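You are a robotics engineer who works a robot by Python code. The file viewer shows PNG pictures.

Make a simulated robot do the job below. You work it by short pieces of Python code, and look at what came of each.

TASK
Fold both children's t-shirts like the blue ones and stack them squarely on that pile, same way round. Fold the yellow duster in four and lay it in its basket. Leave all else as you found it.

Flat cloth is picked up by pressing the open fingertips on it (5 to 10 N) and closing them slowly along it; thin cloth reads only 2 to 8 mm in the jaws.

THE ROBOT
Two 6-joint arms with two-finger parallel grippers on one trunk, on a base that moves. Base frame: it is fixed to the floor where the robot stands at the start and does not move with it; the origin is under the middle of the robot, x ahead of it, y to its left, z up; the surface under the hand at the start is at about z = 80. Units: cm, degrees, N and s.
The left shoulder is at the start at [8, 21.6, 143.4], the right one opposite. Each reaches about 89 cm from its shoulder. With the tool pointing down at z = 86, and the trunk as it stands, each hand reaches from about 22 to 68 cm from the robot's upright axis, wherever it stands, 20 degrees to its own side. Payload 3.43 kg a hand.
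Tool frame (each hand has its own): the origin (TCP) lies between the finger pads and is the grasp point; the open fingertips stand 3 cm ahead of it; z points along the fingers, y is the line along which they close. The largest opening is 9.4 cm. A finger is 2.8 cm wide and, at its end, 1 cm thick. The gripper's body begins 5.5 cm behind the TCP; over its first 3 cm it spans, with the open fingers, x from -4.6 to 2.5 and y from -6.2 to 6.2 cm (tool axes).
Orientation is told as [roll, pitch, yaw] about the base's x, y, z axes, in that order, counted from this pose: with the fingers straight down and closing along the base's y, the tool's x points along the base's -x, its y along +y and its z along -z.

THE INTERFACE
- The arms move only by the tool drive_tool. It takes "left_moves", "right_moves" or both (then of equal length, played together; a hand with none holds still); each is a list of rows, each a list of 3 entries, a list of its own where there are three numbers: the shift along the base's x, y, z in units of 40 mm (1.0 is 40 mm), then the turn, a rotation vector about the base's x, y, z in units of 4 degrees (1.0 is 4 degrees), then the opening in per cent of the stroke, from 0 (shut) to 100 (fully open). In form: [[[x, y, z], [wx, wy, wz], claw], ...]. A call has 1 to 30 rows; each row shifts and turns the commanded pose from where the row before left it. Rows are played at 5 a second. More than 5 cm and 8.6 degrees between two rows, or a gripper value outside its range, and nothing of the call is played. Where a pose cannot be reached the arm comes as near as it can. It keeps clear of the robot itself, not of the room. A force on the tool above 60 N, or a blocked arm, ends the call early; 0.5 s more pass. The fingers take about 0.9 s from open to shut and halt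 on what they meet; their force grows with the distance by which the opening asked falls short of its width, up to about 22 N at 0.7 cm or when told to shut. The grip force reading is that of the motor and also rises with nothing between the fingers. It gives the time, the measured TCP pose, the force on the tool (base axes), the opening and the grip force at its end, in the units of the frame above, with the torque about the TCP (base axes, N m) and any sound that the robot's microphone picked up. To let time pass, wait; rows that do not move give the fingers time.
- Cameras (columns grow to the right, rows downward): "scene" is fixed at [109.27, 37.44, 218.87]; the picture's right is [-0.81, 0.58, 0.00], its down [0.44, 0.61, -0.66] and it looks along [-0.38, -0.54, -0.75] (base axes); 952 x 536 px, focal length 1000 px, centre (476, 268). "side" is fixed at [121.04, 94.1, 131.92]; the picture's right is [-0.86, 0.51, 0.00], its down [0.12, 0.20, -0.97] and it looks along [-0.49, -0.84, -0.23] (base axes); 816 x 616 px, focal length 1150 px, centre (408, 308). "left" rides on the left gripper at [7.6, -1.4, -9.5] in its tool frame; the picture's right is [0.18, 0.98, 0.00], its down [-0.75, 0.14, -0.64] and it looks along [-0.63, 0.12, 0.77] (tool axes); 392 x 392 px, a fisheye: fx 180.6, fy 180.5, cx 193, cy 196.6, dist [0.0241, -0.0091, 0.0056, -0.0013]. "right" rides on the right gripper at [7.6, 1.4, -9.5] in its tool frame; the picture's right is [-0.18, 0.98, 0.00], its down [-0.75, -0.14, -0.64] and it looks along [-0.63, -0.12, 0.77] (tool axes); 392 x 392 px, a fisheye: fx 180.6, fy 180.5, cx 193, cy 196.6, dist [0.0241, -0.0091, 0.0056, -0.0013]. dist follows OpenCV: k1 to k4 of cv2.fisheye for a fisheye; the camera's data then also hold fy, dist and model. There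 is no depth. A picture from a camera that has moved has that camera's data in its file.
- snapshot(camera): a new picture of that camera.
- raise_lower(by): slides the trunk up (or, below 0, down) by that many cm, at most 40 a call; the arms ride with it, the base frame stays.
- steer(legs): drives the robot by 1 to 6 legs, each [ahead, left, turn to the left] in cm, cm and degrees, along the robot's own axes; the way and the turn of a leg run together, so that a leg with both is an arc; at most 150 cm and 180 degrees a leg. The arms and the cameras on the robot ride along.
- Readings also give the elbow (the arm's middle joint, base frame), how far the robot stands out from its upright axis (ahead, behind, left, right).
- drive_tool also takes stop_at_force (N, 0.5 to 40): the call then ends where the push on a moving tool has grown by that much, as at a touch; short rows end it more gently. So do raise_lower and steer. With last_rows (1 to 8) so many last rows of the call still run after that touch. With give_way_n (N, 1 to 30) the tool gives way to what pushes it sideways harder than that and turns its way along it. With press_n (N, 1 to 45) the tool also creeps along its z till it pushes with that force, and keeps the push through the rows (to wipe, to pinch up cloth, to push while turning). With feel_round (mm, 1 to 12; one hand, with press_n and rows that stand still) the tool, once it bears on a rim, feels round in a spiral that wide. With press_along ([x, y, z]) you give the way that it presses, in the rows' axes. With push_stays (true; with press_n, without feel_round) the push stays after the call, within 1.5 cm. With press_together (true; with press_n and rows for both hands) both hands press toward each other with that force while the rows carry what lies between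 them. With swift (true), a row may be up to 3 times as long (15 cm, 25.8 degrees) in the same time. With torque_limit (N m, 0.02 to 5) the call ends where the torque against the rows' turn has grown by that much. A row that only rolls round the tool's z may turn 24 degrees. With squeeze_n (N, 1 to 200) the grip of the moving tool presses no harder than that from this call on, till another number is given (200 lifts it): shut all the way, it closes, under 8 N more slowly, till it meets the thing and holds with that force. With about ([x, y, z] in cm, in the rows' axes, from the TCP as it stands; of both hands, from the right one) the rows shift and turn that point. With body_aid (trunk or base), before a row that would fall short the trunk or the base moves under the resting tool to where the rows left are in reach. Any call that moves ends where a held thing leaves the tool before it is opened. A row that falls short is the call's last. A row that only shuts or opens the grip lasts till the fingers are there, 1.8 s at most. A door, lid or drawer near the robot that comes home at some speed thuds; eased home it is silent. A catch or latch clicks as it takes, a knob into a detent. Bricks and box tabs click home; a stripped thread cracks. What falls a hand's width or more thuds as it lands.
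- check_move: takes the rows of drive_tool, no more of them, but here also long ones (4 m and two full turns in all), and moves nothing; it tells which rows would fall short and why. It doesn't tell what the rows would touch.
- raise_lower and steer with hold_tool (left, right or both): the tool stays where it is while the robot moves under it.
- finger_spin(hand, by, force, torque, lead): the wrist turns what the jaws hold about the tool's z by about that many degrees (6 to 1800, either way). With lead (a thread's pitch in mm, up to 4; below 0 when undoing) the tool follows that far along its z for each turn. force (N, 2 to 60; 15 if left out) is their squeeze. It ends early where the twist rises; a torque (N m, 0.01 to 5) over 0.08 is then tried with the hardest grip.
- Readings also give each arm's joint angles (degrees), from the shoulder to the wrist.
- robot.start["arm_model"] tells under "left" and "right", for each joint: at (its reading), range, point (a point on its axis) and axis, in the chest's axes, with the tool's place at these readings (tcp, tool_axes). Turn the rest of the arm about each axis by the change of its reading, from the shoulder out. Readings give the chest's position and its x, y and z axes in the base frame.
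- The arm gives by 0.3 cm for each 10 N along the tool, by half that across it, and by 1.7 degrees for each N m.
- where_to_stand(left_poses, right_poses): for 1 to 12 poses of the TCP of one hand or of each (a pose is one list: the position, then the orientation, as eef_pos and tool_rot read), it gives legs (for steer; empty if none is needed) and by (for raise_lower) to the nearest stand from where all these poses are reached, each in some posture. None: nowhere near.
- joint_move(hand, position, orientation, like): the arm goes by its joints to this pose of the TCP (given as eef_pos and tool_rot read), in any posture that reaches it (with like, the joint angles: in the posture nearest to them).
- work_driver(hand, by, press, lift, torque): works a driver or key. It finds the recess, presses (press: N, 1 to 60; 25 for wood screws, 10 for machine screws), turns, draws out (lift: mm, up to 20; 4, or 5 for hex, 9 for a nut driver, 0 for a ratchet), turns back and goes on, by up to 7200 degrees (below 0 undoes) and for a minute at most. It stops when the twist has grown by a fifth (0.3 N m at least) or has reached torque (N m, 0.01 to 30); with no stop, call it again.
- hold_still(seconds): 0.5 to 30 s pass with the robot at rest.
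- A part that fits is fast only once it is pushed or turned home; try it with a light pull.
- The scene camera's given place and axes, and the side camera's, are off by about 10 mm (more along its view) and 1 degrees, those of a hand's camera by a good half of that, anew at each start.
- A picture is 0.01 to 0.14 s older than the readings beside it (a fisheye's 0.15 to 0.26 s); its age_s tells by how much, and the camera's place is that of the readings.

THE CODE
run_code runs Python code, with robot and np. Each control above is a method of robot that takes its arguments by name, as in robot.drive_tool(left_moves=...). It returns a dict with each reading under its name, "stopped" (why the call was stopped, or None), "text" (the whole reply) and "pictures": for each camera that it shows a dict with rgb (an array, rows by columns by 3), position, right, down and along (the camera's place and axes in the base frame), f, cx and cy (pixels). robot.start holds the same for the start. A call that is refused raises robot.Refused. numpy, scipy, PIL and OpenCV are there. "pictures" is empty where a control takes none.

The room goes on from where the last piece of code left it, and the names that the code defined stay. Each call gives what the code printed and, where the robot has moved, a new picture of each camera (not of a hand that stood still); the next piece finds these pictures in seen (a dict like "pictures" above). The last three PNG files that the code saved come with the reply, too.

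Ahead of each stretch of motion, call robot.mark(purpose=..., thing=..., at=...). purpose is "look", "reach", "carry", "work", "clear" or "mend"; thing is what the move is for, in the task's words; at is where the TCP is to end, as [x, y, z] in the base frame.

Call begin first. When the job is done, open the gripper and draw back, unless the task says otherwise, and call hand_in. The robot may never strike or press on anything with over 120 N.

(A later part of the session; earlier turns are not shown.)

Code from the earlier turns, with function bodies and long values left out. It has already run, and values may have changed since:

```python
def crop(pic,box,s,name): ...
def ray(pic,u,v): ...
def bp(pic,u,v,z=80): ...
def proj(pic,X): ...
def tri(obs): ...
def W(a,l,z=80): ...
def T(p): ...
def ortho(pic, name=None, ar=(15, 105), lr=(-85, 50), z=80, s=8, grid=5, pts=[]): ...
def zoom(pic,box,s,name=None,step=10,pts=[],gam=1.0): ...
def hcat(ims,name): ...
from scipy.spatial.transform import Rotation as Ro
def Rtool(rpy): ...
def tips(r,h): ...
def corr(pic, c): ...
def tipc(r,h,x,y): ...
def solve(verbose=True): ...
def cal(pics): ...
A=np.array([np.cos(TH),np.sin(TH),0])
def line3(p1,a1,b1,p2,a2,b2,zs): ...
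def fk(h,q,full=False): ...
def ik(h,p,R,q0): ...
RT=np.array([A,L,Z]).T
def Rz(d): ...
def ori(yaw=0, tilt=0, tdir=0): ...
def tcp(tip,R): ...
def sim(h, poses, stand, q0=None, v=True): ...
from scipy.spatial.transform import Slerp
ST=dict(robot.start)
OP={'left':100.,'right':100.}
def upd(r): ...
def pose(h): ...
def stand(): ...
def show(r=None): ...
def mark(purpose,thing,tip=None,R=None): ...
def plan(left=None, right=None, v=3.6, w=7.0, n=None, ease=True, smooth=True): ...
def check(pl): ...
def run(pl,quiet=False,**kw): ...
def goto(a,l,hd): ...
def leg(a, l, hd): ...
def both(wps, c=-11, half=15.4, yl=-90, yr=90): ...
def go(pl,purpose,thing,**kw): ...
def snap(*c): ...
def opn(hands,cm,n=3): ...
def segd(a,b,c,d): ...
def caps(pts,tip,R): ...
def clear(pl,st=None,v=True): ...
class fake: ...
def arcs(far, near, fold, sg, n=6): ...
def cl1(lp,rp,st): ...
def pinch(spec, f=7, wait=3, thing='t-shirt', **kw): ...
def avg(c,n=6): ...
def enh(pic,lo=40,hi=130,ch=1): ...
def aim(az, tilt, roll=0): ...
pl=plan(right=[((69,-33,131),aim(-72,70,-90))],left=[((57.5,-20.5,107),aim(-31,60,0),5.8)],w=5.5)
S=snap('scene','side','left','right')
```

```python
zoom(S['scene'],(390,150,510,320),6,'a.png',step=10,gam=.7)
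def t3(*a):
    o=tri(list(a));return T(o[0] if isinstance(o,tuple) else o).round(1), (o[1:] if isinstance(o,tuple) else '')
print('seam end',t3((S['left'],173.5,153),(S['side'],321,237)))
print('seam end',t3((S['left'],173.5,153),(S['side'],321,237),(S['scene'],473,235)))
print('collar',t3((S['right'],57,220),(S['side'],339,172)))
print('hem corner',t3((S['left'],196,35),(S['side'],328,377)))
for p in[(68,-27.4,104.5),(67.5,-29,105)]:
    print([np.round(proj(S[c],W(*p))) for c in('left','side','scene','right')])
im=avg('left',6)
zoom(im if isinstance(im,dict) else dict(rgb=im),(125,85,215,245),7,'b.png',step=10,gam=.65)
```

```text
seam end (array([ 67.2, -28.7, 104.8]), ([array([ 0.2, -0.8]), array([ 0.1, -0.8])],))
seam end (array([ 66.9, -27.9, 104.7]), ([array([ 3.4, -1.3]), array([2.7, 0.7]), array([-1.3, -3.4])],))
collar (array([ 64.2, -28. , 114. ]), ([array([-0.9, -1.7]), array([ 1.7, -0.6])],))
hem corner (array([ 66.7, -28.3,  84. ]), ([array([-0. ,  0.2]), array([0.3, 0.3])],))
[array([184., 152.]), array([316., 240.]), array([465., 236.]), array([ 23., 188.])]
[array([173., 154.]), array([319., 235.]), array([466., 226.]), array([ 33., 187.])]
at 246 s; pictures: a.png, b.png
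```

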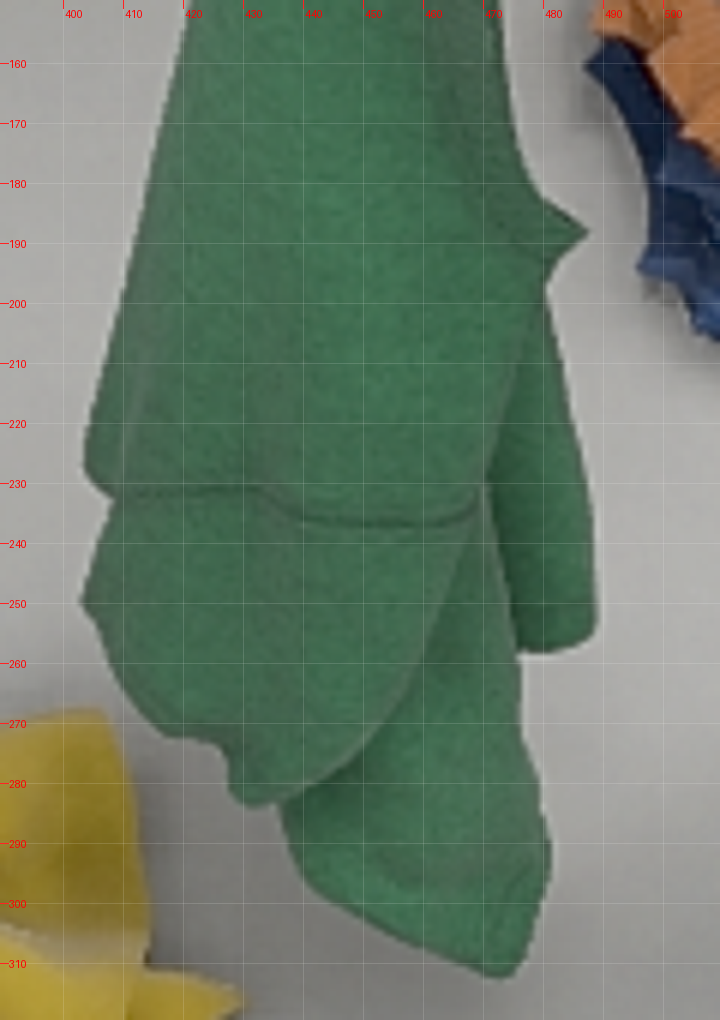

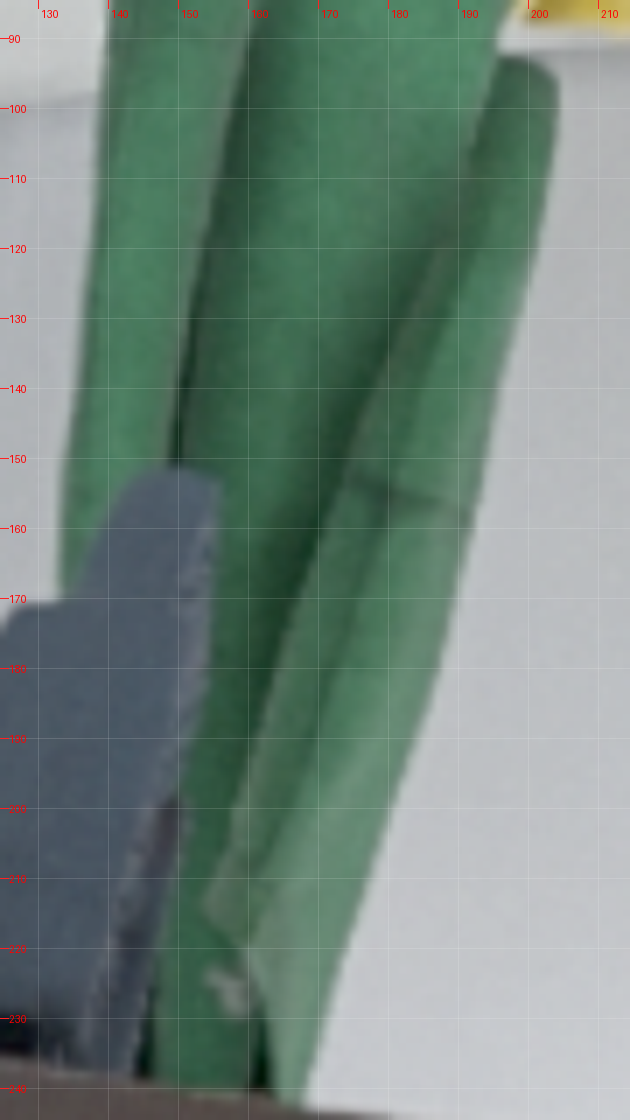

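```python
for u,v in[(469,231),(466,236),(458,237),(445,236),(436,235),(431,231),(410,232)]:print('seam',T(bp(S['scene'],u,v,104.8)).round(1))
for lu,lv in[(150,150),(152,128),(157,100)]:
    best=[]
    for su,sv in zip(np.linspace(322,335,40),np.linspace(232,320,40)):
        o=tri([(S['left'],lu,lv),(S['side'],su,sv)]);best.append((np.abs(o[1]).sum(),T(o[0]).round(1),su,sv))
    print('panel edge',min(best,key=lambda x:x[0]))
az=-27;u=Rz(az)@[1,0,0];nl=Rz(az)@[0,1,0];e=np.array([67.2,-28.6,104.8]);Rl=aim(az,68,0)
g=e+2.1*u+.55*nl+[0,0,-.4]
pl=plan(left=[(g-5*Rl[:,2],Rl,4.0),(g,Rl,4.0)],v=2.5);print(g);clear(pl);check(pl)
for s in(-1,1):
    for d in(0,2.1):print(s,d,np.round(proj(S['left'],W(*(g-d*u+s*2*nl)))),np.round(proj(S['left'],W(*(g-d*u+s*3*nl)))))
```

```text
seam [ 67.3 -28.  104.8]
seam [ 67.9 -27.1 104.8]
seam [ 69.2 -27.1 104.8]
seam [ 71.1 -27.7 104.8]
seam [ 72.5 -28.2 104.8]
seam [ 73.1 -29.2 104.8]
seam [ 76.4 -29.6 104.8]
panel edge (np.float64(1.0), array([ 66.8, -32.9, 104.8]), np.float64(322.0), np.float64(232.0))
panel edge (np.float64(0.1), array([ 66.4, -32.9, 101.3]), np.float64(325.3333333333333), np.float64(254.56410256410257))
panel edge (np.float64(1.2), array([ 65.9, -32.5,  96.8]), np.float64(330.0), np.float64(286.15384615384613))
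[ 69.32080848 -29.06332646 104.4       ]
clear [8, 7, 7, 6, 6, 6, 7, 8, 8]
left err max 0.0 dq max [2. 3. 5. 4. 3. 4.] end q [-33.   7.  87. -12. -26.  13.]
right err max 0.0 dq max [0. 0. 0. 0. 0. 0.] end q [ -32.   39.   84.  -80. -112.  151.]
8 rows: every row is in reach
-1 0 [167. 150.] [160. 149.]
-1 2.1 [165. 148.] [158. 147.]
1 0 [191. 153.] [198. 154.]
1 2.1 [192. 152.] [198. 153.]
at 246 s; pictures: scene, side
```

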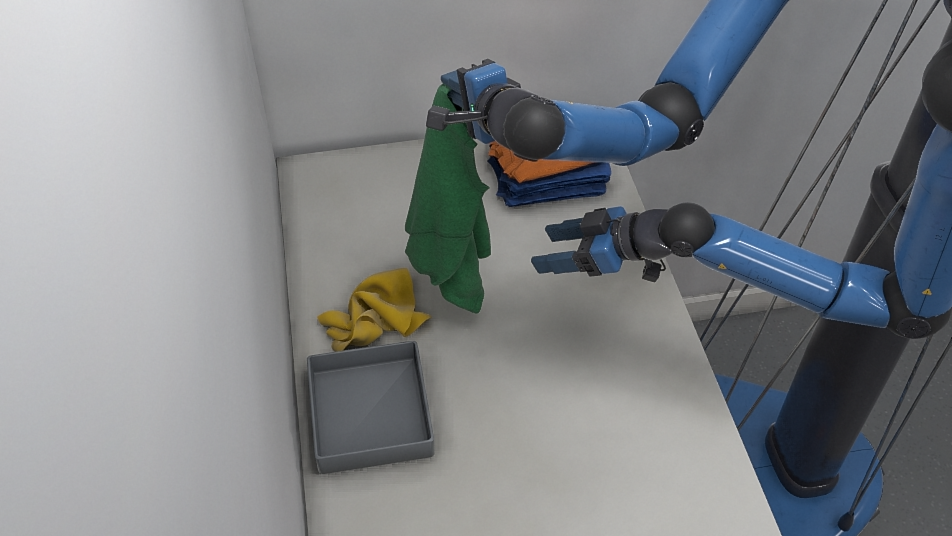

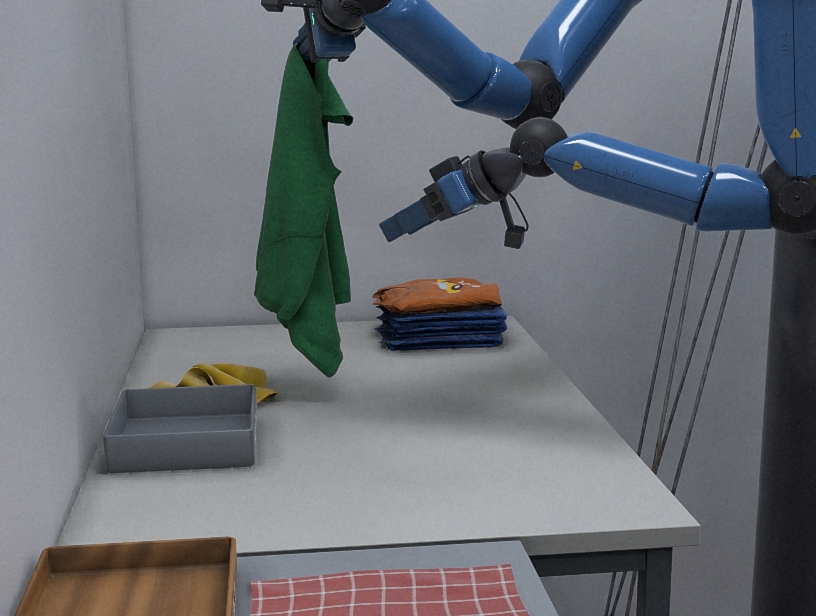

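```python
Rl=aim(-21,68,0);g=np.array([69.5,-28.8,104.3])
pl=plan(left=[(g-5.5*Rl[:,2],Rl,3.9),(g,Rl,3.9)],v=2.3);clear(pl)
r=go(pl,'reach','green t-shirt')
S=snap('scene','side','left','right')
zoom(S['side'],(220,120,420,380),4,'a.png',step=20,gam=.7)
zoom(S['scene'],(390,150,550,320),5,'b.png',step=10,gam=.7)
zoom(S['left'],(90,60,310,250),4.5,'c.png',step=20,gam=.7)
```

```text
clear [8, 7, 6, 5, 5, 4, 5, 6, 7, 7]
left err max 0.0 dq max [2. 3. 5. 6. 2. 7.] end q [-35.   8.  86. -28. -29.  31.]
right err max 0.0 dq max [0. 0. 0. 0. 0. 0.] end q [ -32.   39.   84.  -80. -112.  151.]
left tip [ 69.5 -28.8 104.3] z [ 0.87 -0.33 -0.37] x [-0.35  0.14 -0.93] open 3.84 gf 0.0 F [-0.8, 2.1, 0.0] q [-35.   8.  85. -29. -29.  31.]
right tip [ 69.  -32.9 131. ] z [ 0.29 -0.89 -0.35] x [0.95 0.31 0.  ] open 0.65 gf 13.7 F [0.0, 2.8, 0.4] q [ -32.   39.   84.  -80. -112.  151.]
stand [ 8.100e+00 -1.910e+01 -1.000e-01  1.503e+02] t 248.1
at 248 s; pictures: scene, left, side, a.png, b.png, c.png
```

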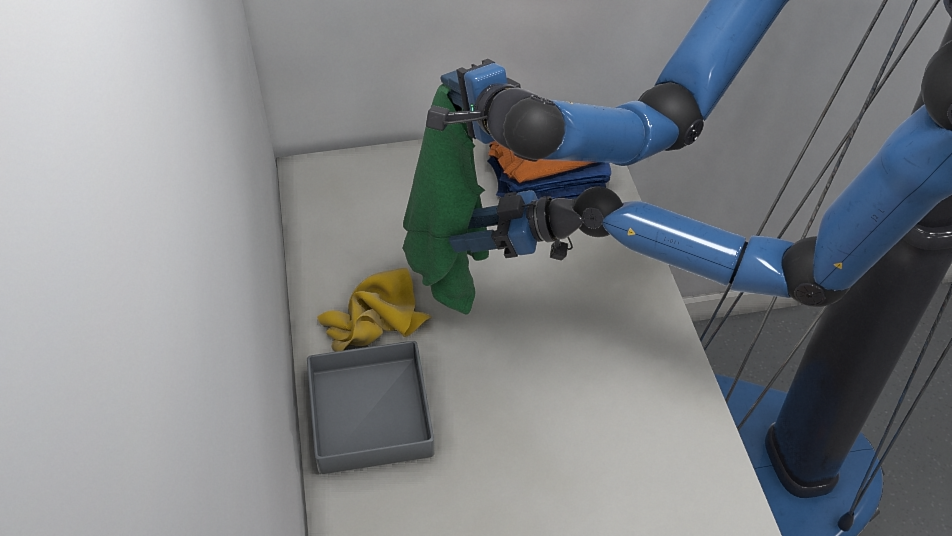

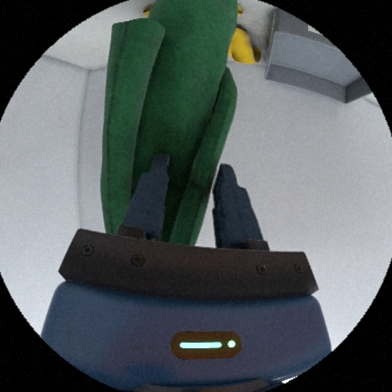

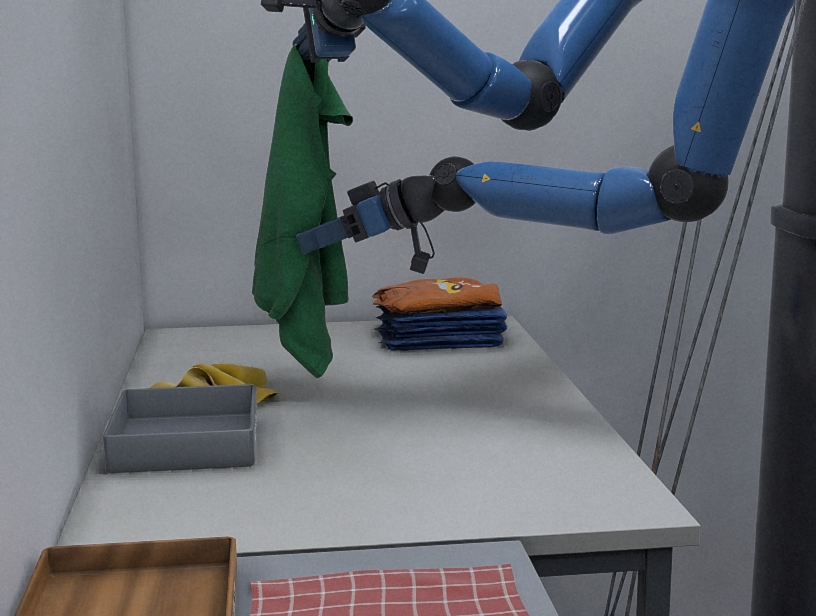

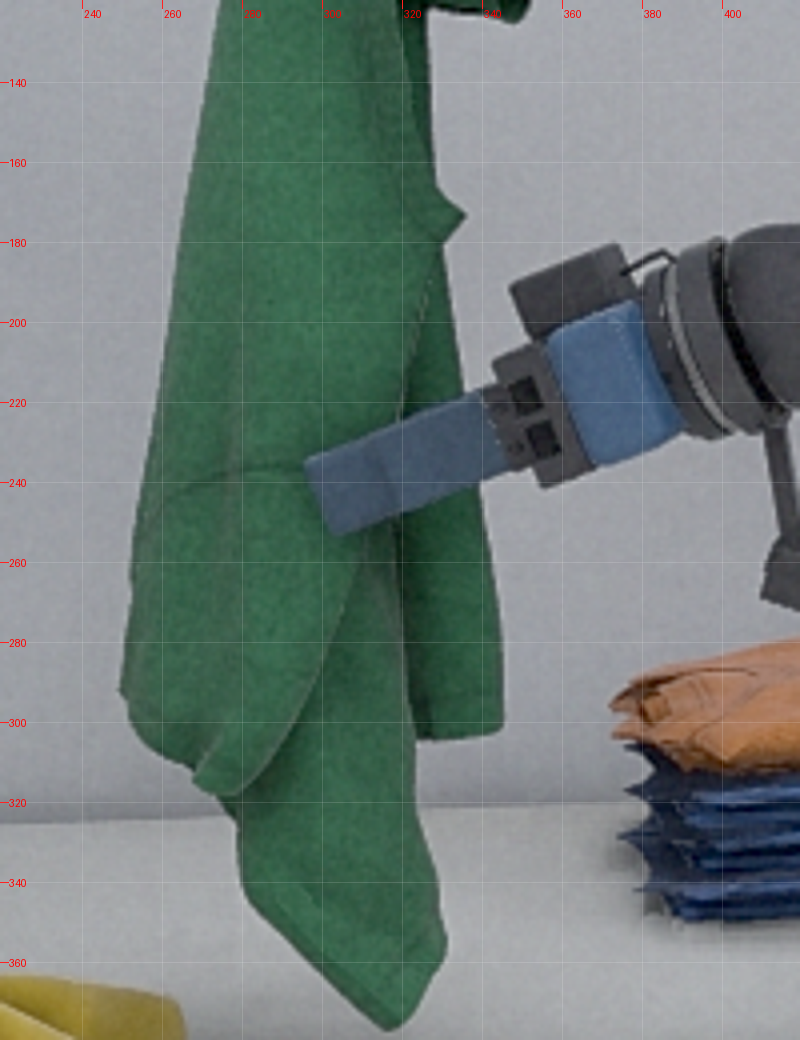

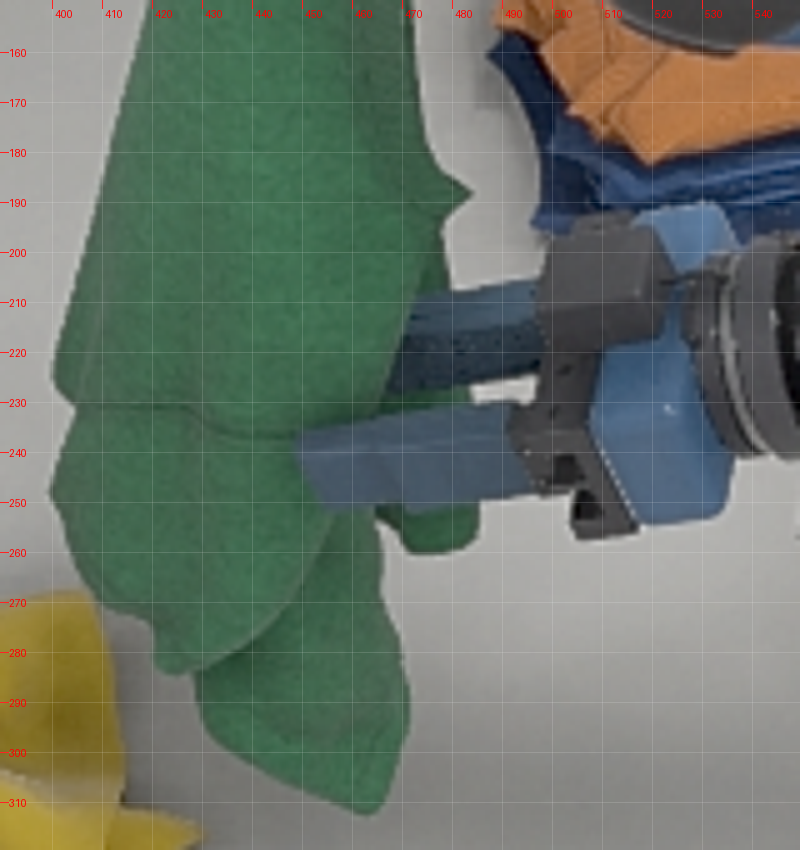

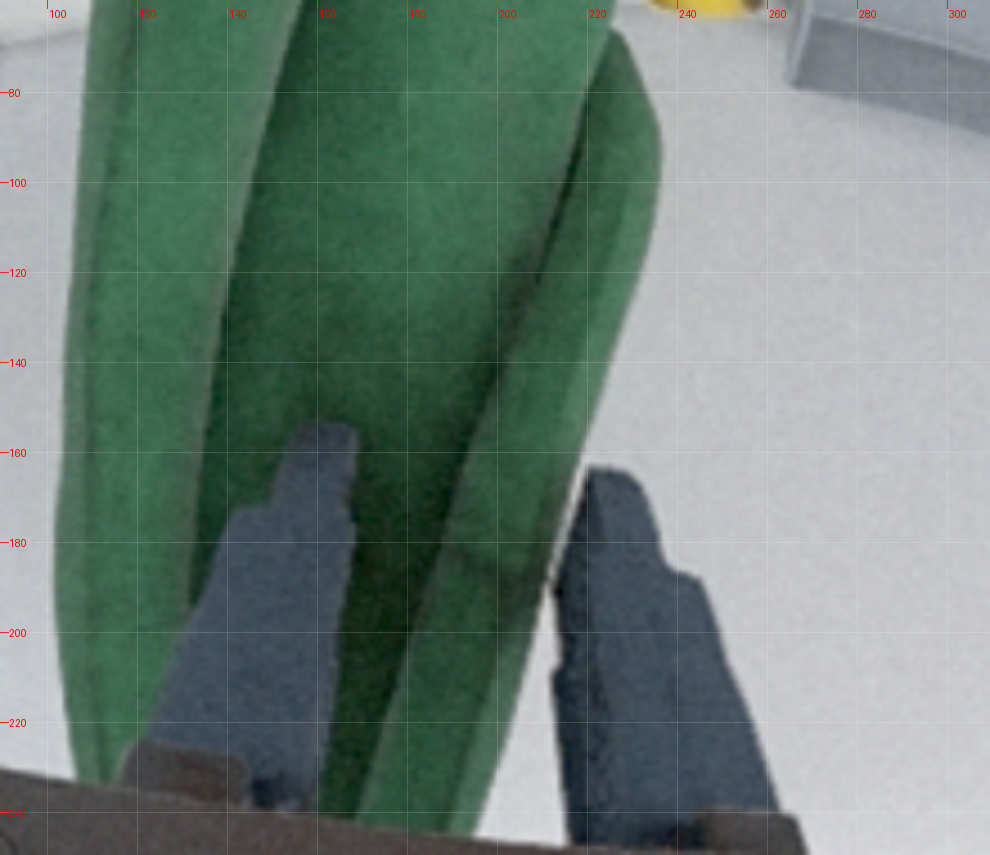

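```python
p,R=pose('left');mark('reach','green t-shirt',p,R)
o=OP['left'];d=list(map(float,RT@(R[:,1]*.4)/4/4))
r=upd(robot.drive_tool(left_moves=[[d,[0,0,0],float(o*(1-(i+1)/4))] for i in range(4)]+[[[0,0,0],[0,0,0],0.]]*2));OP['left']=0.;show(r)
for c,zc,tl in[(-25,143.4,38),(-27,143.4,34),(-23,143.4,40),(-25,140,38),(-25,147,38)]:
    print(c,zc,tl)
    for h,s in(('left',1),('right',-1)):
        sim(h,[((a,c+s*14.3,z),ori(-90,t)) for a,z,t in[(72,117,40),(52.5,98.5,42),(39,82.4,tl)]],(8.1,-19.1,0,zc),ST[h+'_joint angles'] if h=='left' else [0,30,0,80,0,-100,90])
S=snap('left','scene');zoom(S['left'],(90,60,310,250),4.5,'c.png',step=20,gam=.7)
```

```text
left tip [ 69.6 -28.5 104.2] z [ 0.87 -0.33 -0.37] x [-0.35  0.14 -0.93] open 0.28 gf 11.7 F [0.3, 0.5, 0.6] q [-35.   8.  86. -28. -29.  30.]
right tip [ 69.  -32.9 130.9] z [ 0.29 -0.89 -0.35] x [0.95 0.31 0.  ] open 0.65 gf 13.9 F [-0.1, 2.8, 0.4] q [ -32.   39.   84.  -80. -112.  151.]
stand [ 8.100e+00 -1.910e+01 -1.000e-01  1.503e+02] t 250.8
-25 143.4 38
left [ 72. -11. 117.] q [ -18.   27.  113.  -12. -102.  -78.] err 0.0 elb [ 35.  -4. 113.] wr [ 57. -11. 135.]
left [ 52. -11.  98.] q [-32. -16. 128. -22. -76. -59.] err 0.0 elb [ 11.   6. 108.] wr [ 37. -11. 116.]
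left [ 39. -11.  82.] q [-57. -30. 110. -36. -62. -21.] err 0.0 elb [  8.  15. 110.] wr [ 25. -11. 101.]
right [ 72. -39. 117.] q [  -2.   25.  118.   -1. -102.   91.] err 0.0 elb [ 35. -40. 112.] wr [ 57. -39. 135.]
right [ 52. -39.  98.] q [ -4. -22. 132.  -3. -68.  94.] err 0.0 elb [  6. -41. 108.] wr [ 37. -39. 116.]
right [ 39. -39.  82.] q [ -9. -41. 114.  -9. -36. 105.] err 0.0 elb [ -4. -44. 114.] wr [ 25. -39. 101.]
-27 143.4 34
left [ 72. -13. 117.] q [ -20.   28.  112.  -13. -101.  -77.] err 0.0 elb [ 35.  -5. 113.] wr [ 57. -13. 135.]
left [ 52. -13.  98.] q [-36. -14. 126. -24. -77. -56.] err 0.0 elb [ 12.   6. 107.] wr [ 37. -13. 116.]
left [ 39. -13.  82.] q [-57. -27. 110. -31. -66. -24.] err 0.0 elb [  9.  13. 109.] wr [ 26. -13. 102.]
right [ 72. -41. 117.] q [   1.   25.  118.    1. -102.   89.] err 0.0 elb [ 35. -41. 112.] wr [ 57. -41. 135.]
right [ 52. -41.  98.] q [  2. -22. 133.   1. -68.  88.] err 0.0 elb [  6. -40. 109.] wr [ 37. -41. 116.]
right [ 39. -41.  82.] q [  4. -39. 116.   3. -42.  85.] err 0.0 elb [ -4. -39. 113.] wr [ 26. -41. 102.]
-23 143.4 40
left [ 72.  -9. 117.] q [ -15.   26.  115.  -10. -102.  -80.] err 0.0 elb [ 35.  -3. 113.] wr [ 57.  -9. 135.]
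left [52. -9. 98.] q [-28. -18. 129. -19. -74. -63.] err 0.0 elb [ 10.   6. 108.] wr [ 37.  -9. 116.]
left [39. -9. 82.] q [-55. -33. 110. -38. -58. -20.] err 0.0 elb [  7.  16. 111.] wr [ 24.  -9. 100.]
right [ 72. -37. 117.] q [  -5.   25.  117.   -3. -102.   93.] err 0.0 elb [ 35. -39. 112.] wr [ 57. -37. 135.]
right [ 52. -37.  98.] q [ -9. -22. 132.  -7. -69.  99.] err 0.0 elb [  6. -42. 108.] wr [ 37. -37. 116.]
right [ 39. -37.  82.] q [-23. -40. 113. -25. -38. 128.] err 0.0 elb [ -3. -49. 113.] wr [ 24. -37. 100.]
-25 140 38
left [ 72. -11. 117.] q [ -18.   31.  114.  -12. -107.  -80.] err 0.0 elb [ 37.  -4. 111.] wr [ 57. -11. 135.]
left [ 52. -11.  98.] q [-32. -14. 133. -21. -82. -62.] err 0.0 elb [ 12.   5. 104.] wr [ 37. -11. 116.]
left [ 39. -11.  82.] q [-57. -31. 117. -34. -67. -24.] err 0.0 elb [  8.  16. 107.] wr [ 25. -11. 101.]
right [ 72. -39. 117.] q [  -2.   29.  119.   -1. -108.   91.] err 0.0 elb [ 37. -40. 110.] wr [ 57. -39. 135.]
right [ 52. -39.  98.] q [ -4. -20. 138.  -3. -75.  93.] err 0.0 elb [  7. -41. 105.] wr [ 37. -39. 116.]
right [ 39. -39.  82.] q [ -9. -43. 121.  -8. -41. 104.] err 0.0 elb [ -5. -44. 111.] wr [ 25. -39. 101.]
-25 147 38
left [ 72. -11. 117.] q [-18.  23. 112. -11. -96. -77.] err 0.0 elb [ 33.  -3. 115.] wr [ 57. -11. 135.]
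left [ 52. -11.  98.] q [-32. -17. 122. -23. -69. -56.] err 0.0 elb [ 10.   6. 111.] wr [ 37. -11. 116.]
left [ 39. -11.  82.] q [-57. -28. 102. -38. -57. -16.] err 0.0 elb [  9.  14. 113.] wr [ 25. -11. 101.]
right [ 72. -39. 117.] q [ -2.  21. 116.  -1. -97.  91.] err 0.0 elb [ 32. -40. 114.] wr [ 57. -39. 135.]
right [ 52. -39.  98.] q [ -4. -23. 127.  -3. -61.  94.] err 0.0 elb [  5. -41. 112.] wr [ 37. -39. 116.]
right [ 39. -39.  82.] q [ -9. -38. 106. -11. -31. 107.] err 0.0 elb [ -3. -44. 116.] wr [ 25. -39. 101.]
at 251 s; pictures: scene, left, side, c.png
```

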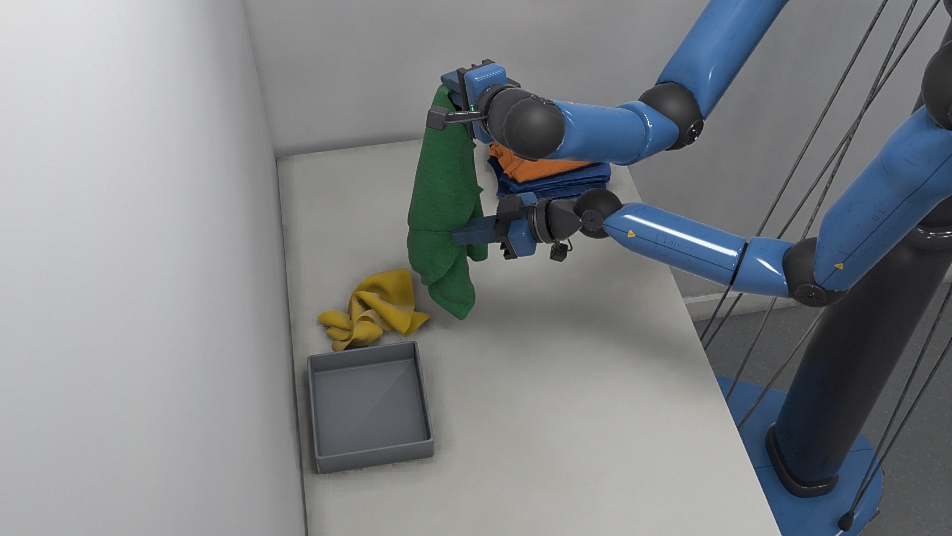

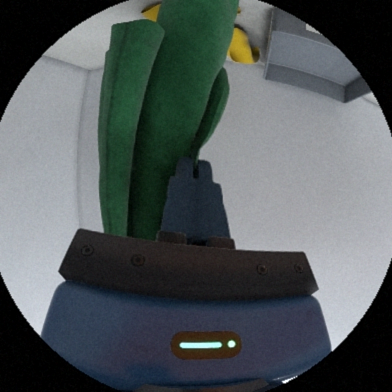

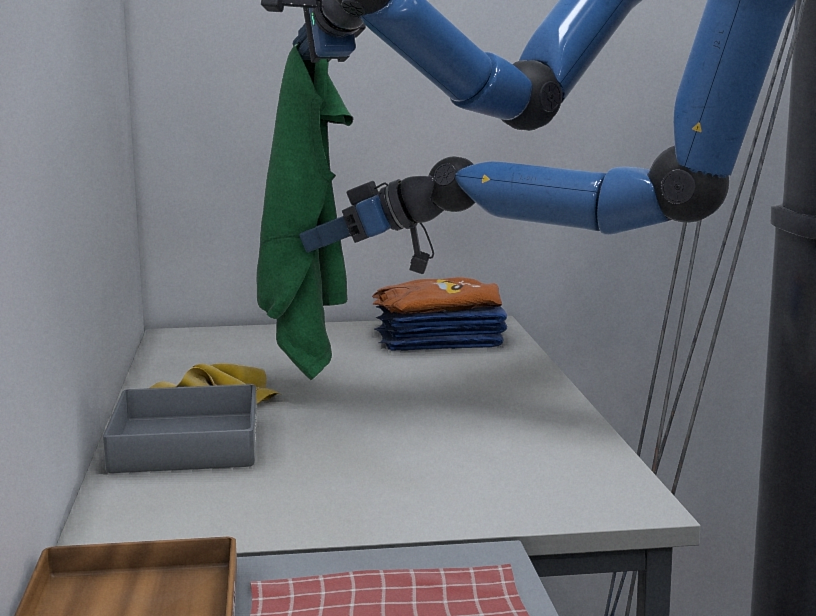

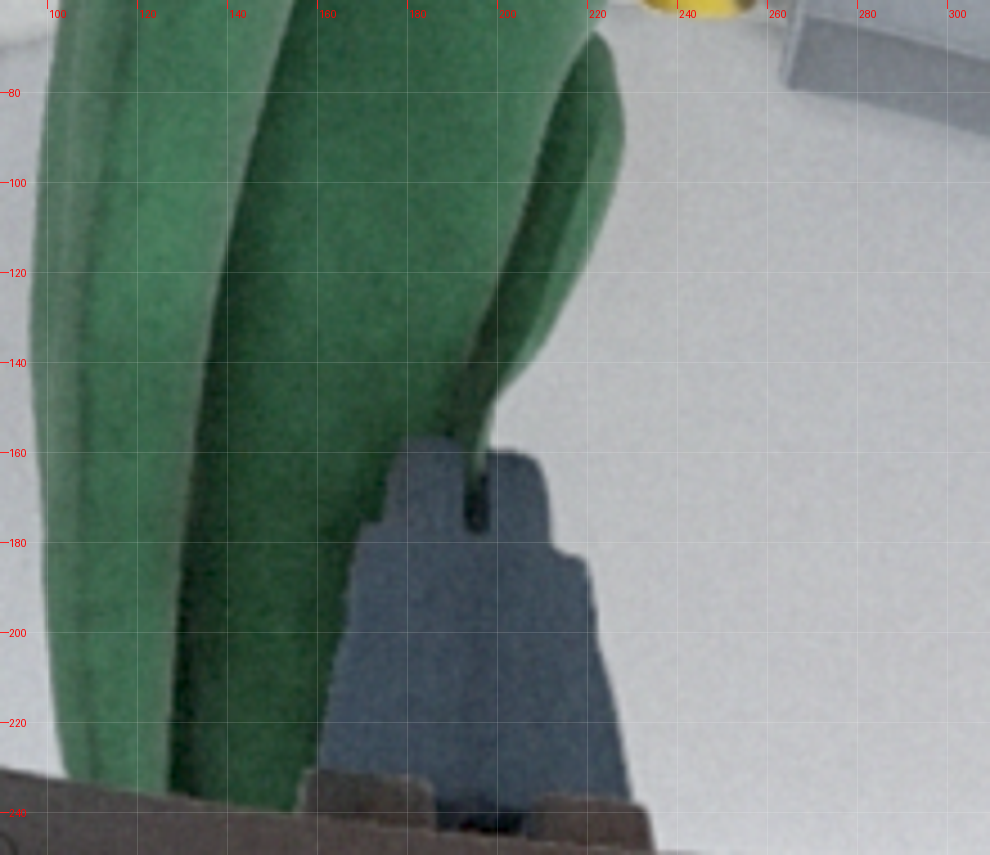

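```python
pL,RL=pose('left');pR,RR=pose('right')
def sl(A,B,s):return Slerp([0,1],Ro.from_matrix(np.array([A,B])))([s]).as_matrix()[0]
RF=ori(-90,40)
L=[((69.3,-19.5,110),sl(RL,RF,.33)),((69,-13.5,117),sl(RL,RF,.67)),((69,-11.3,122),RF)]
Rr=[((69,-35,130),sl(RR,RF,.33)),((69,-37.5,126.5),sl(RR,RF,.67)),((69,-38.7,122),RF)]
pl=plan(left=L,right=Rr,v=3,w=6);clear(pl)
print(np.linalg.norm(pl['left']['tips']-pl['right']['tips'],axis=1).round(1))
r=go(pl,'work','green t-shirt')
S=snap('scene','side','left','right')
zoom(S['side'],(180,60,480,400),3,'a.png',step=20,gam=.7)
zoom(S['scene'],(360,80,600,400),3,'b.png',step=20,gam=.7)
```

```text
Traceback (most recent call last):
  File "code94", line 6, in <module>
    pl=plan(left=L,right=Rr,v=3,w=6);clear(pl)
  File "code9", line 26, in plan
    p,R=pose(h);ps=[p];Rs=[R];os_=[OP[h]]
        ~~~~^^^
  File "code9", line 10, in pose
    R=RT.T@Rtool(ST[h+'_tool_rot']);p=T(ST[h+'_eef_pos']);return p+3*R[:,2],R
                                      ~^^^^^^^^^^^^^^^^^^
  File "code3", line 6, in T
    def T(p): p=np.asarray(p,float); return np.stack([p@A,p@L,p[...,2]],-1)
                                                          ~^~
ValueError: setting an array element with a sequence. The requested array has an inhomogeneous shape after 3 dimensions. The detected shape was (3, 2, 3) + inhomogeneous part.
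at 251 s; pictures: none, as the robot has not moved
```

```python
wl=L;L=RT[:,1].copy();print(A,L,RT[:,0])
pl=plan(left=wl,right=Rr,v=3,w=6);clear(pl)
print(np.linalg.norm(pl['left']['tips']-pl['right']['tips'],axis=1).round(1))
r=go(pl,'work','green t-shirt')
S=snap('scene','side','left','right')
zoom(S['side'],(180,60,480,400),3,'a.png',step=20,gam=.7)
zoom(S['scene'],(360,80,600,400),3,'b.png',step=20,gam=.7)
```

```text
[ 0.91810085 -0.39634685  0.        ] [0.39634685 0.91810085 0.        ] [ 0.91810085 -0.39634685  0.        ]
clear [7, 7, 7, 6, 7, 7, 8, 9, 10, 10, 10, 10, 11, 11, 12, 12, 13]
left err max 0.0 dq max [ 3.  2.  5.  7.  6. 12.] end q [ -20.   22.  118.  -13. -101.  -77.]
right err max 0.0 dq max [3. 2. 5. 7. 2. 5.] end q [  -3.   19.  123.   -2. -102.   92.]
[27.1 26.8 26.3 25.9 25.6 25.4 25.3 25.2 25.3 25.5 25.7 25.9 26.2 26.6
 27.  27.3 27.4]
left tip [ 69.  -11.2 122. ] z [ 0.64  0.   -0.77] x [-0.01  1.   -0.  ] open 0.25 gf 22.0 F [0.0, -0.9, -1.5] q [ -20.   22.  118.  -13. -102.  -77.]
right tip [ 69.  -38.8 122.1] z [ 0.64 -0.   -0.76] x [-0.    1.   -0.01] open 0.65 gf 13.5 F [-1.8, 0.2, 2.0] q [  -3.   19.  123.   -2. -102.   92.]
stand [ 8.100e+00 -1.910e+01 -1.000e-01  1.503e+02] t 255.8
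at 256 s; pictures: scene, right, left, side, a.png, b.png
```

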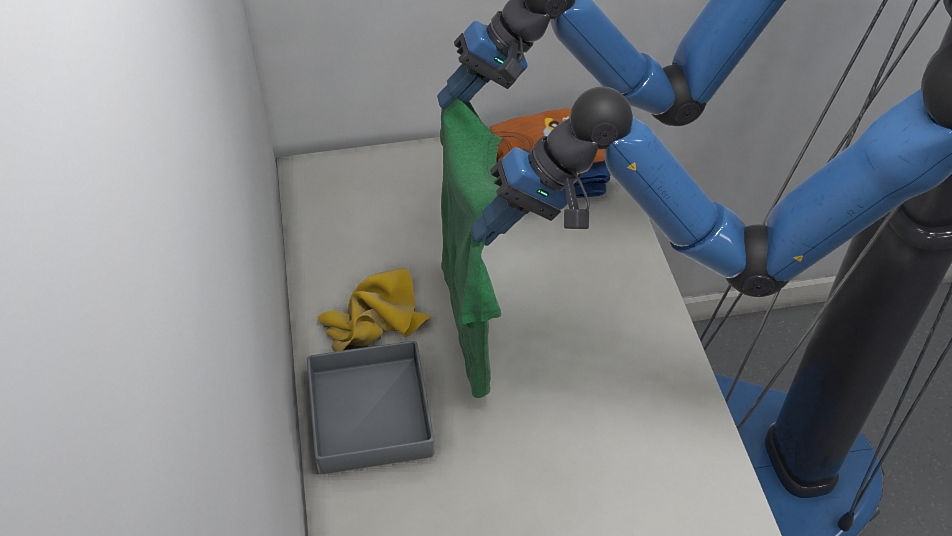

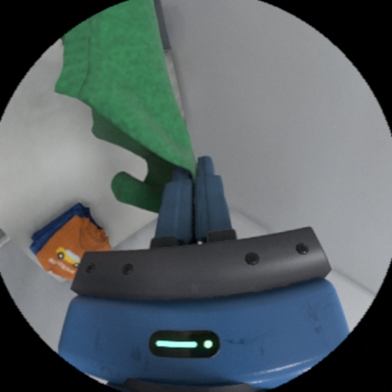

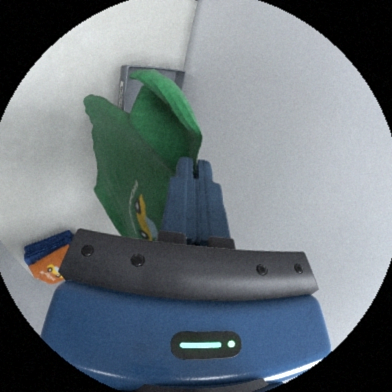

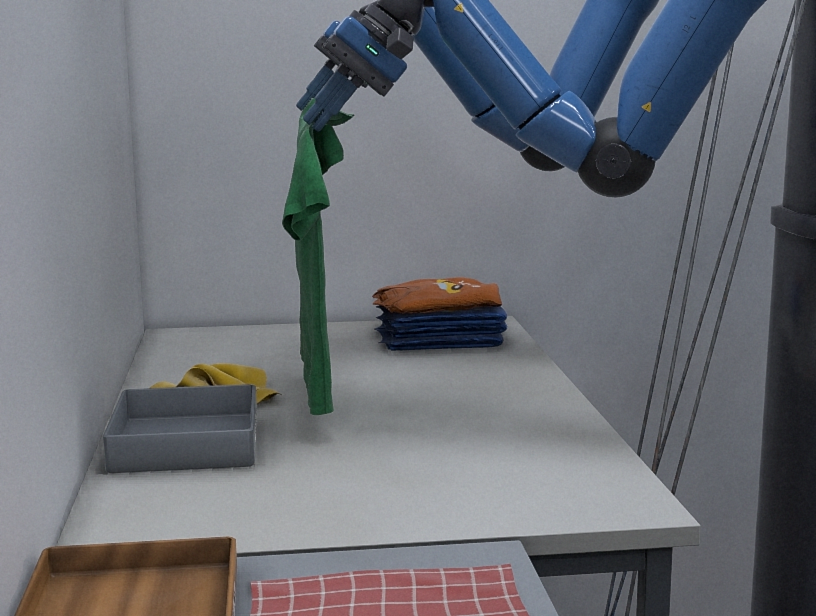

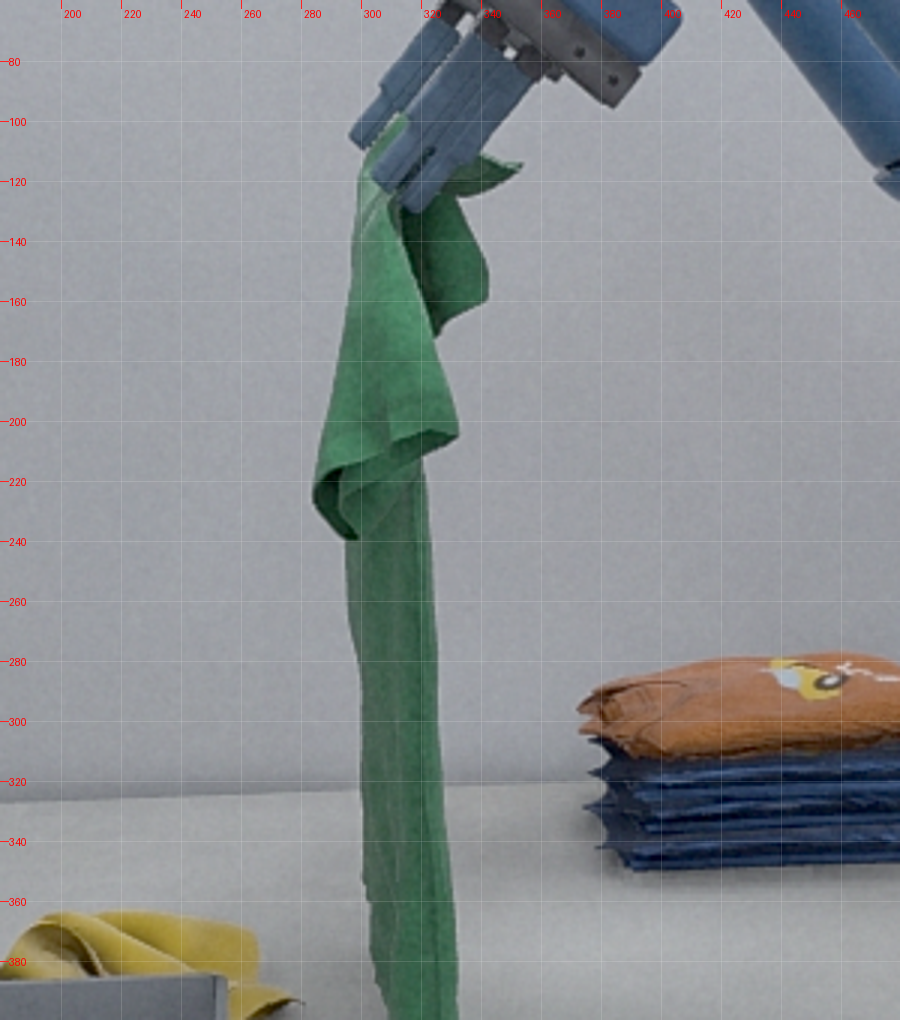

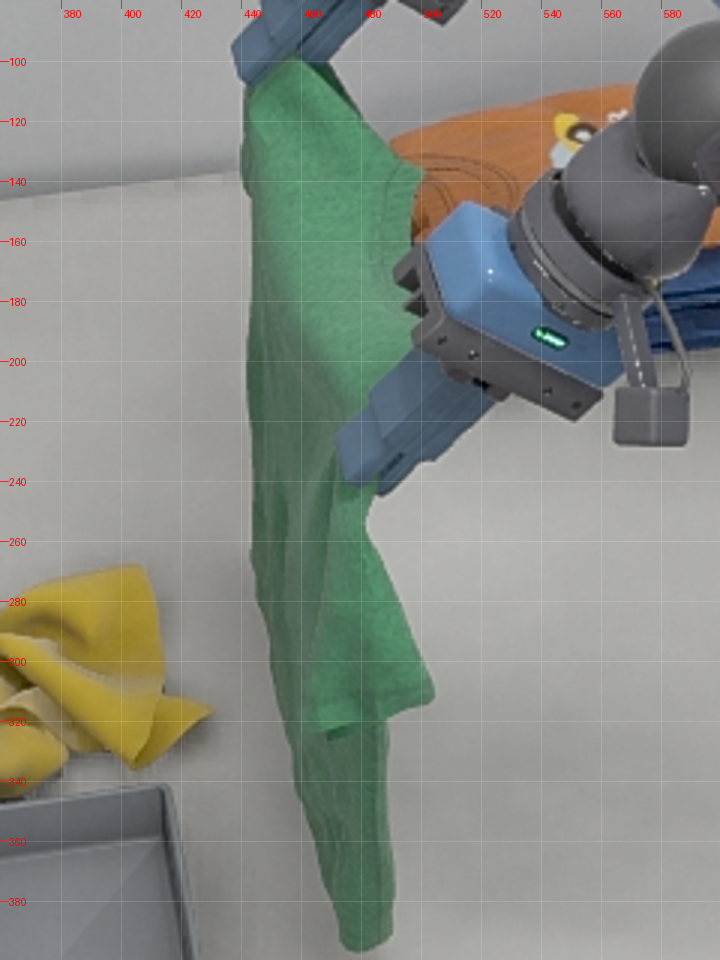

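```python
print('hem L',t3((S['scene'],483,396),(S['side'],330,412)))
print('hem L',t3((S['scene'],478,396),(S['side'],315,414),(S['left'],88,96)))
print('cuff L top',t3((S['scene'],504,313),(S['side'],332,205)))
print('cuff L low',t3((S['scene'],470,326),(S['side'],297,239)))
print('collar R',t3((S['scene'],501,138),(S['side'],353,115)))
for px in[(56,88),(62,68),(113,183)]:print(px,t3((S['right'],*px),(S['side'],353,115)),t3((S['right'],*px),(S['side'],342,158)))
zoom(S['right'],(40,0,240,240),4.5,'a.png',step=20,gam=.7)
zoom(S['left'],(60,40,260,260),4.5,'b.png',step=20,gam=.7)
```

```text
hem L (array([ 67.8, -10.9,  84.3]), ([array([ 2.8, -0.6]), array([-3.4,  0.6])],))
hem L (array([ 68.8, -11.5,  83.8]), ([array([ 1., -1.]), array([3.9, 1.5]), array([ 2.7, -0.3])],))
cuff L top (array([ 66.7,  -4.9, 112.6]), ([array([-0.7,  0.1]), array([ 0.9, -0.1])],))
cuff L low (array([ 71. ,  -6.9, 108.2]), ([array([-0.4,  0.1]), array([ 0.6, -0. ])],))
collar R (array([ 62.2, -29.7, 121.7]), ([array([-0.5,  0.1]), array([ 0.6, -0. ])],))
(56, 88) (array([ 62.2, -29.9, 121.7]), ([array([-0.3,  0.1]), array([-0. ,  0.1])],)) (array([ 63.1, -29.2, 115.8]), ([array([ 9.2, -3.7]), array([5.6, 0.1])],))
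(62, 68) (array([ 62.6, -29.1, 121.8]), ([array([-5.4,  2. ]), array([-2., -0.])],)) (array([ 63.7, -27.9, 115.9]), ([array([ 4.3, -1.5]), array([2.6, 0.2])],))
(113, 183) (array([ 62.4, -36.4, 121.4]), ([array([-9.1,  4. ]), array([-4.3, -0.4])],)) (array([ 63.4, -39.7, 114.7]), ([array([-1.5,  0.7]), array([-1.1, -0.1])],))
at 256 s; pictures: a.png, b.png
```

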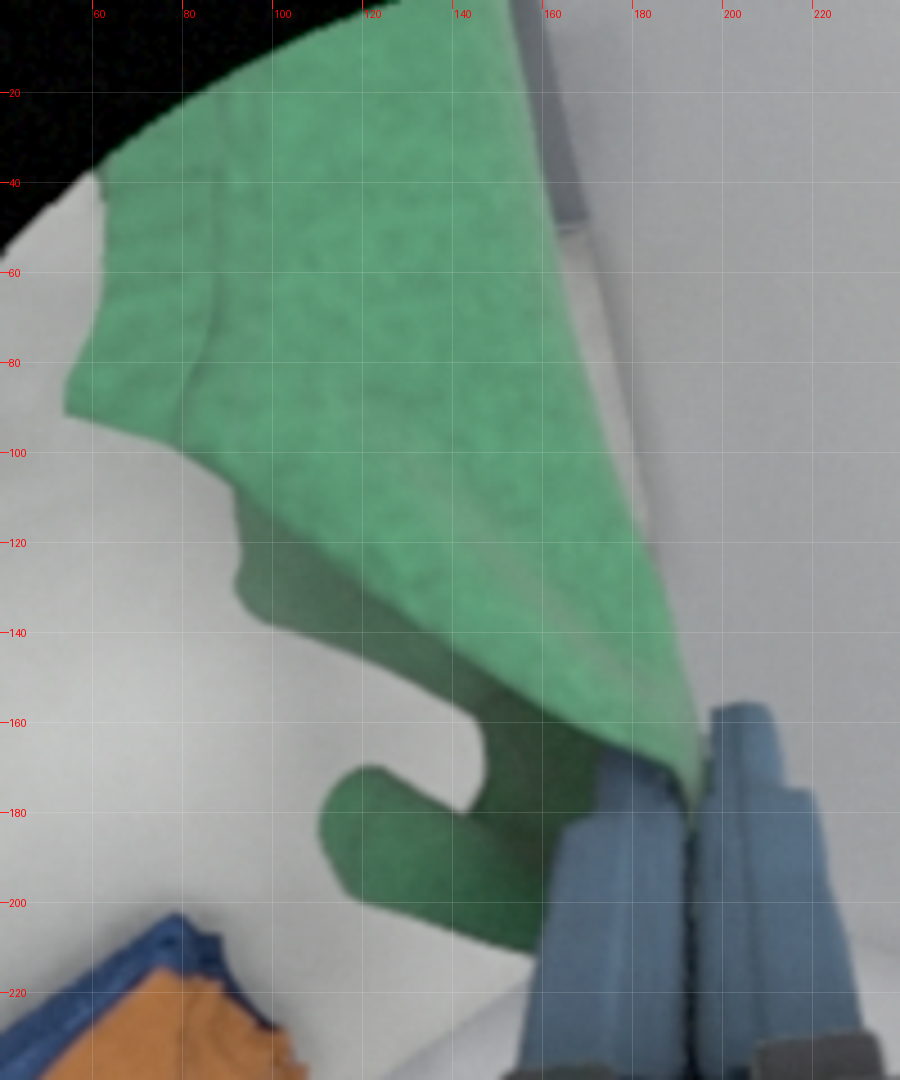

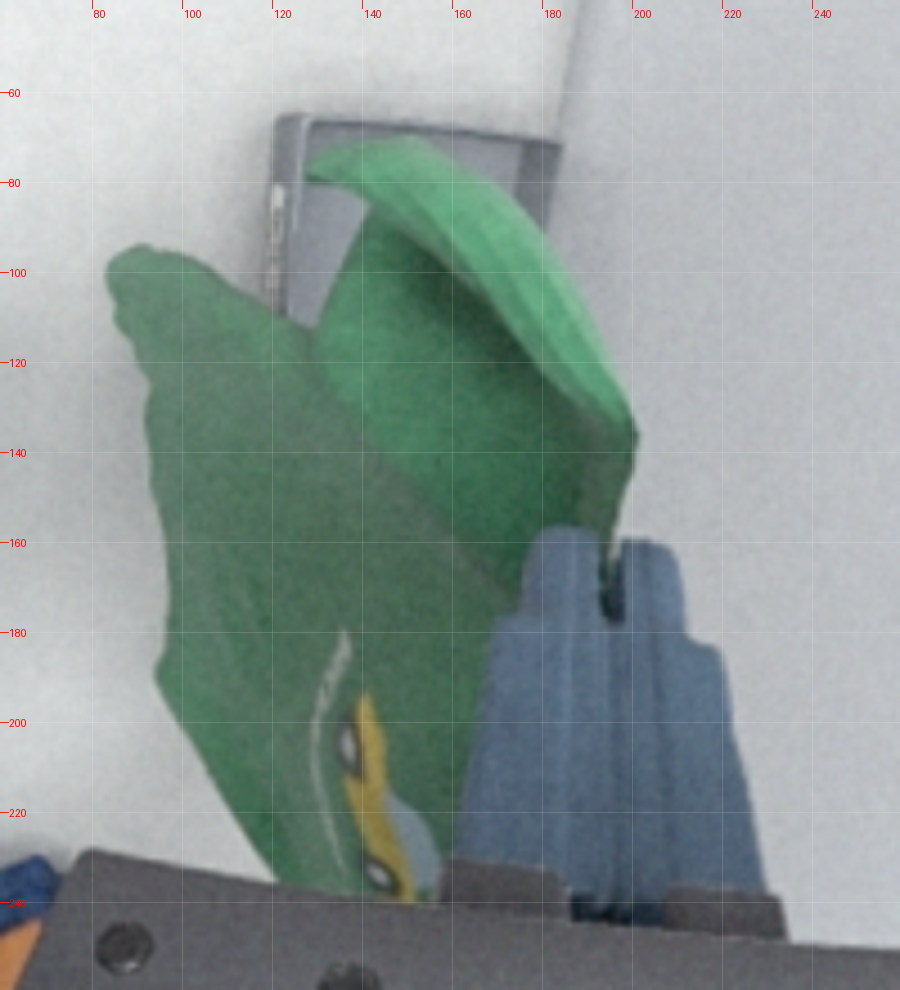

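```python
pl=plan(**both([(74.5,119.6,38)],c=-25,half=14.1,yl=-110,yr=-50),v=2,w=6);clear(pl)
print(pl['left']['R'][-1][:,0].round(2),pl['right']['R'][-1][:,0].round(2))
r=go(pl,'carry','green t-shirt')
S=snap('scene','side','left','right')
zoom(S['side'],(180,60,480,440),2.6,'a.png',step=20,gam=.7)
zoom(S['scene'],(320,80,600,420),3,'b.png',step=20,gam=.7)
zoom(S['right'],(20,0,260,260),4,'c.png',step=20,gam=.7)
```

```text
clear [13, 13, 13, 13, 13, 14, 14, 15, 15, 15]
left err max 0.0 dq max [0. 1. 2. 0. 1. 3.] end q [-17.  27. 105. -10. -95. -97.]
right err max 0.0 dq max [0. 1. 2. 0. 1. 5.] end q [ -2.  25. 109.  -1. -96.  51.]
[0.27 0.94 0.21] [-0.51  0.77 -0.4 ]
left tip [ 74.6 -11.  119.6] z [ 0.62 -0.   -0.79] x [0.27 0.94 0.21] open 0.25 gf 21.4 F [-0.3, 0.1, -0.3] q [-17.  27. 105. -10. -95. -98.]
right tip [ 74.5 -39.1 119.5] z [ 0.61  0.   -0.79] x [-0.51  0.77 -0.39] open 0.65 gf 14.0 F [-1.4, 0.7, 2.8] q [ -2.  25. 109.  -1. -96.  52.]
stand [ 8.100e+00 -1.910e+01 -1.000e-01  1.503e+02] t 259.7
at 260 s; pictures: scene, right, left, side, a.png, b.png, c.png
```

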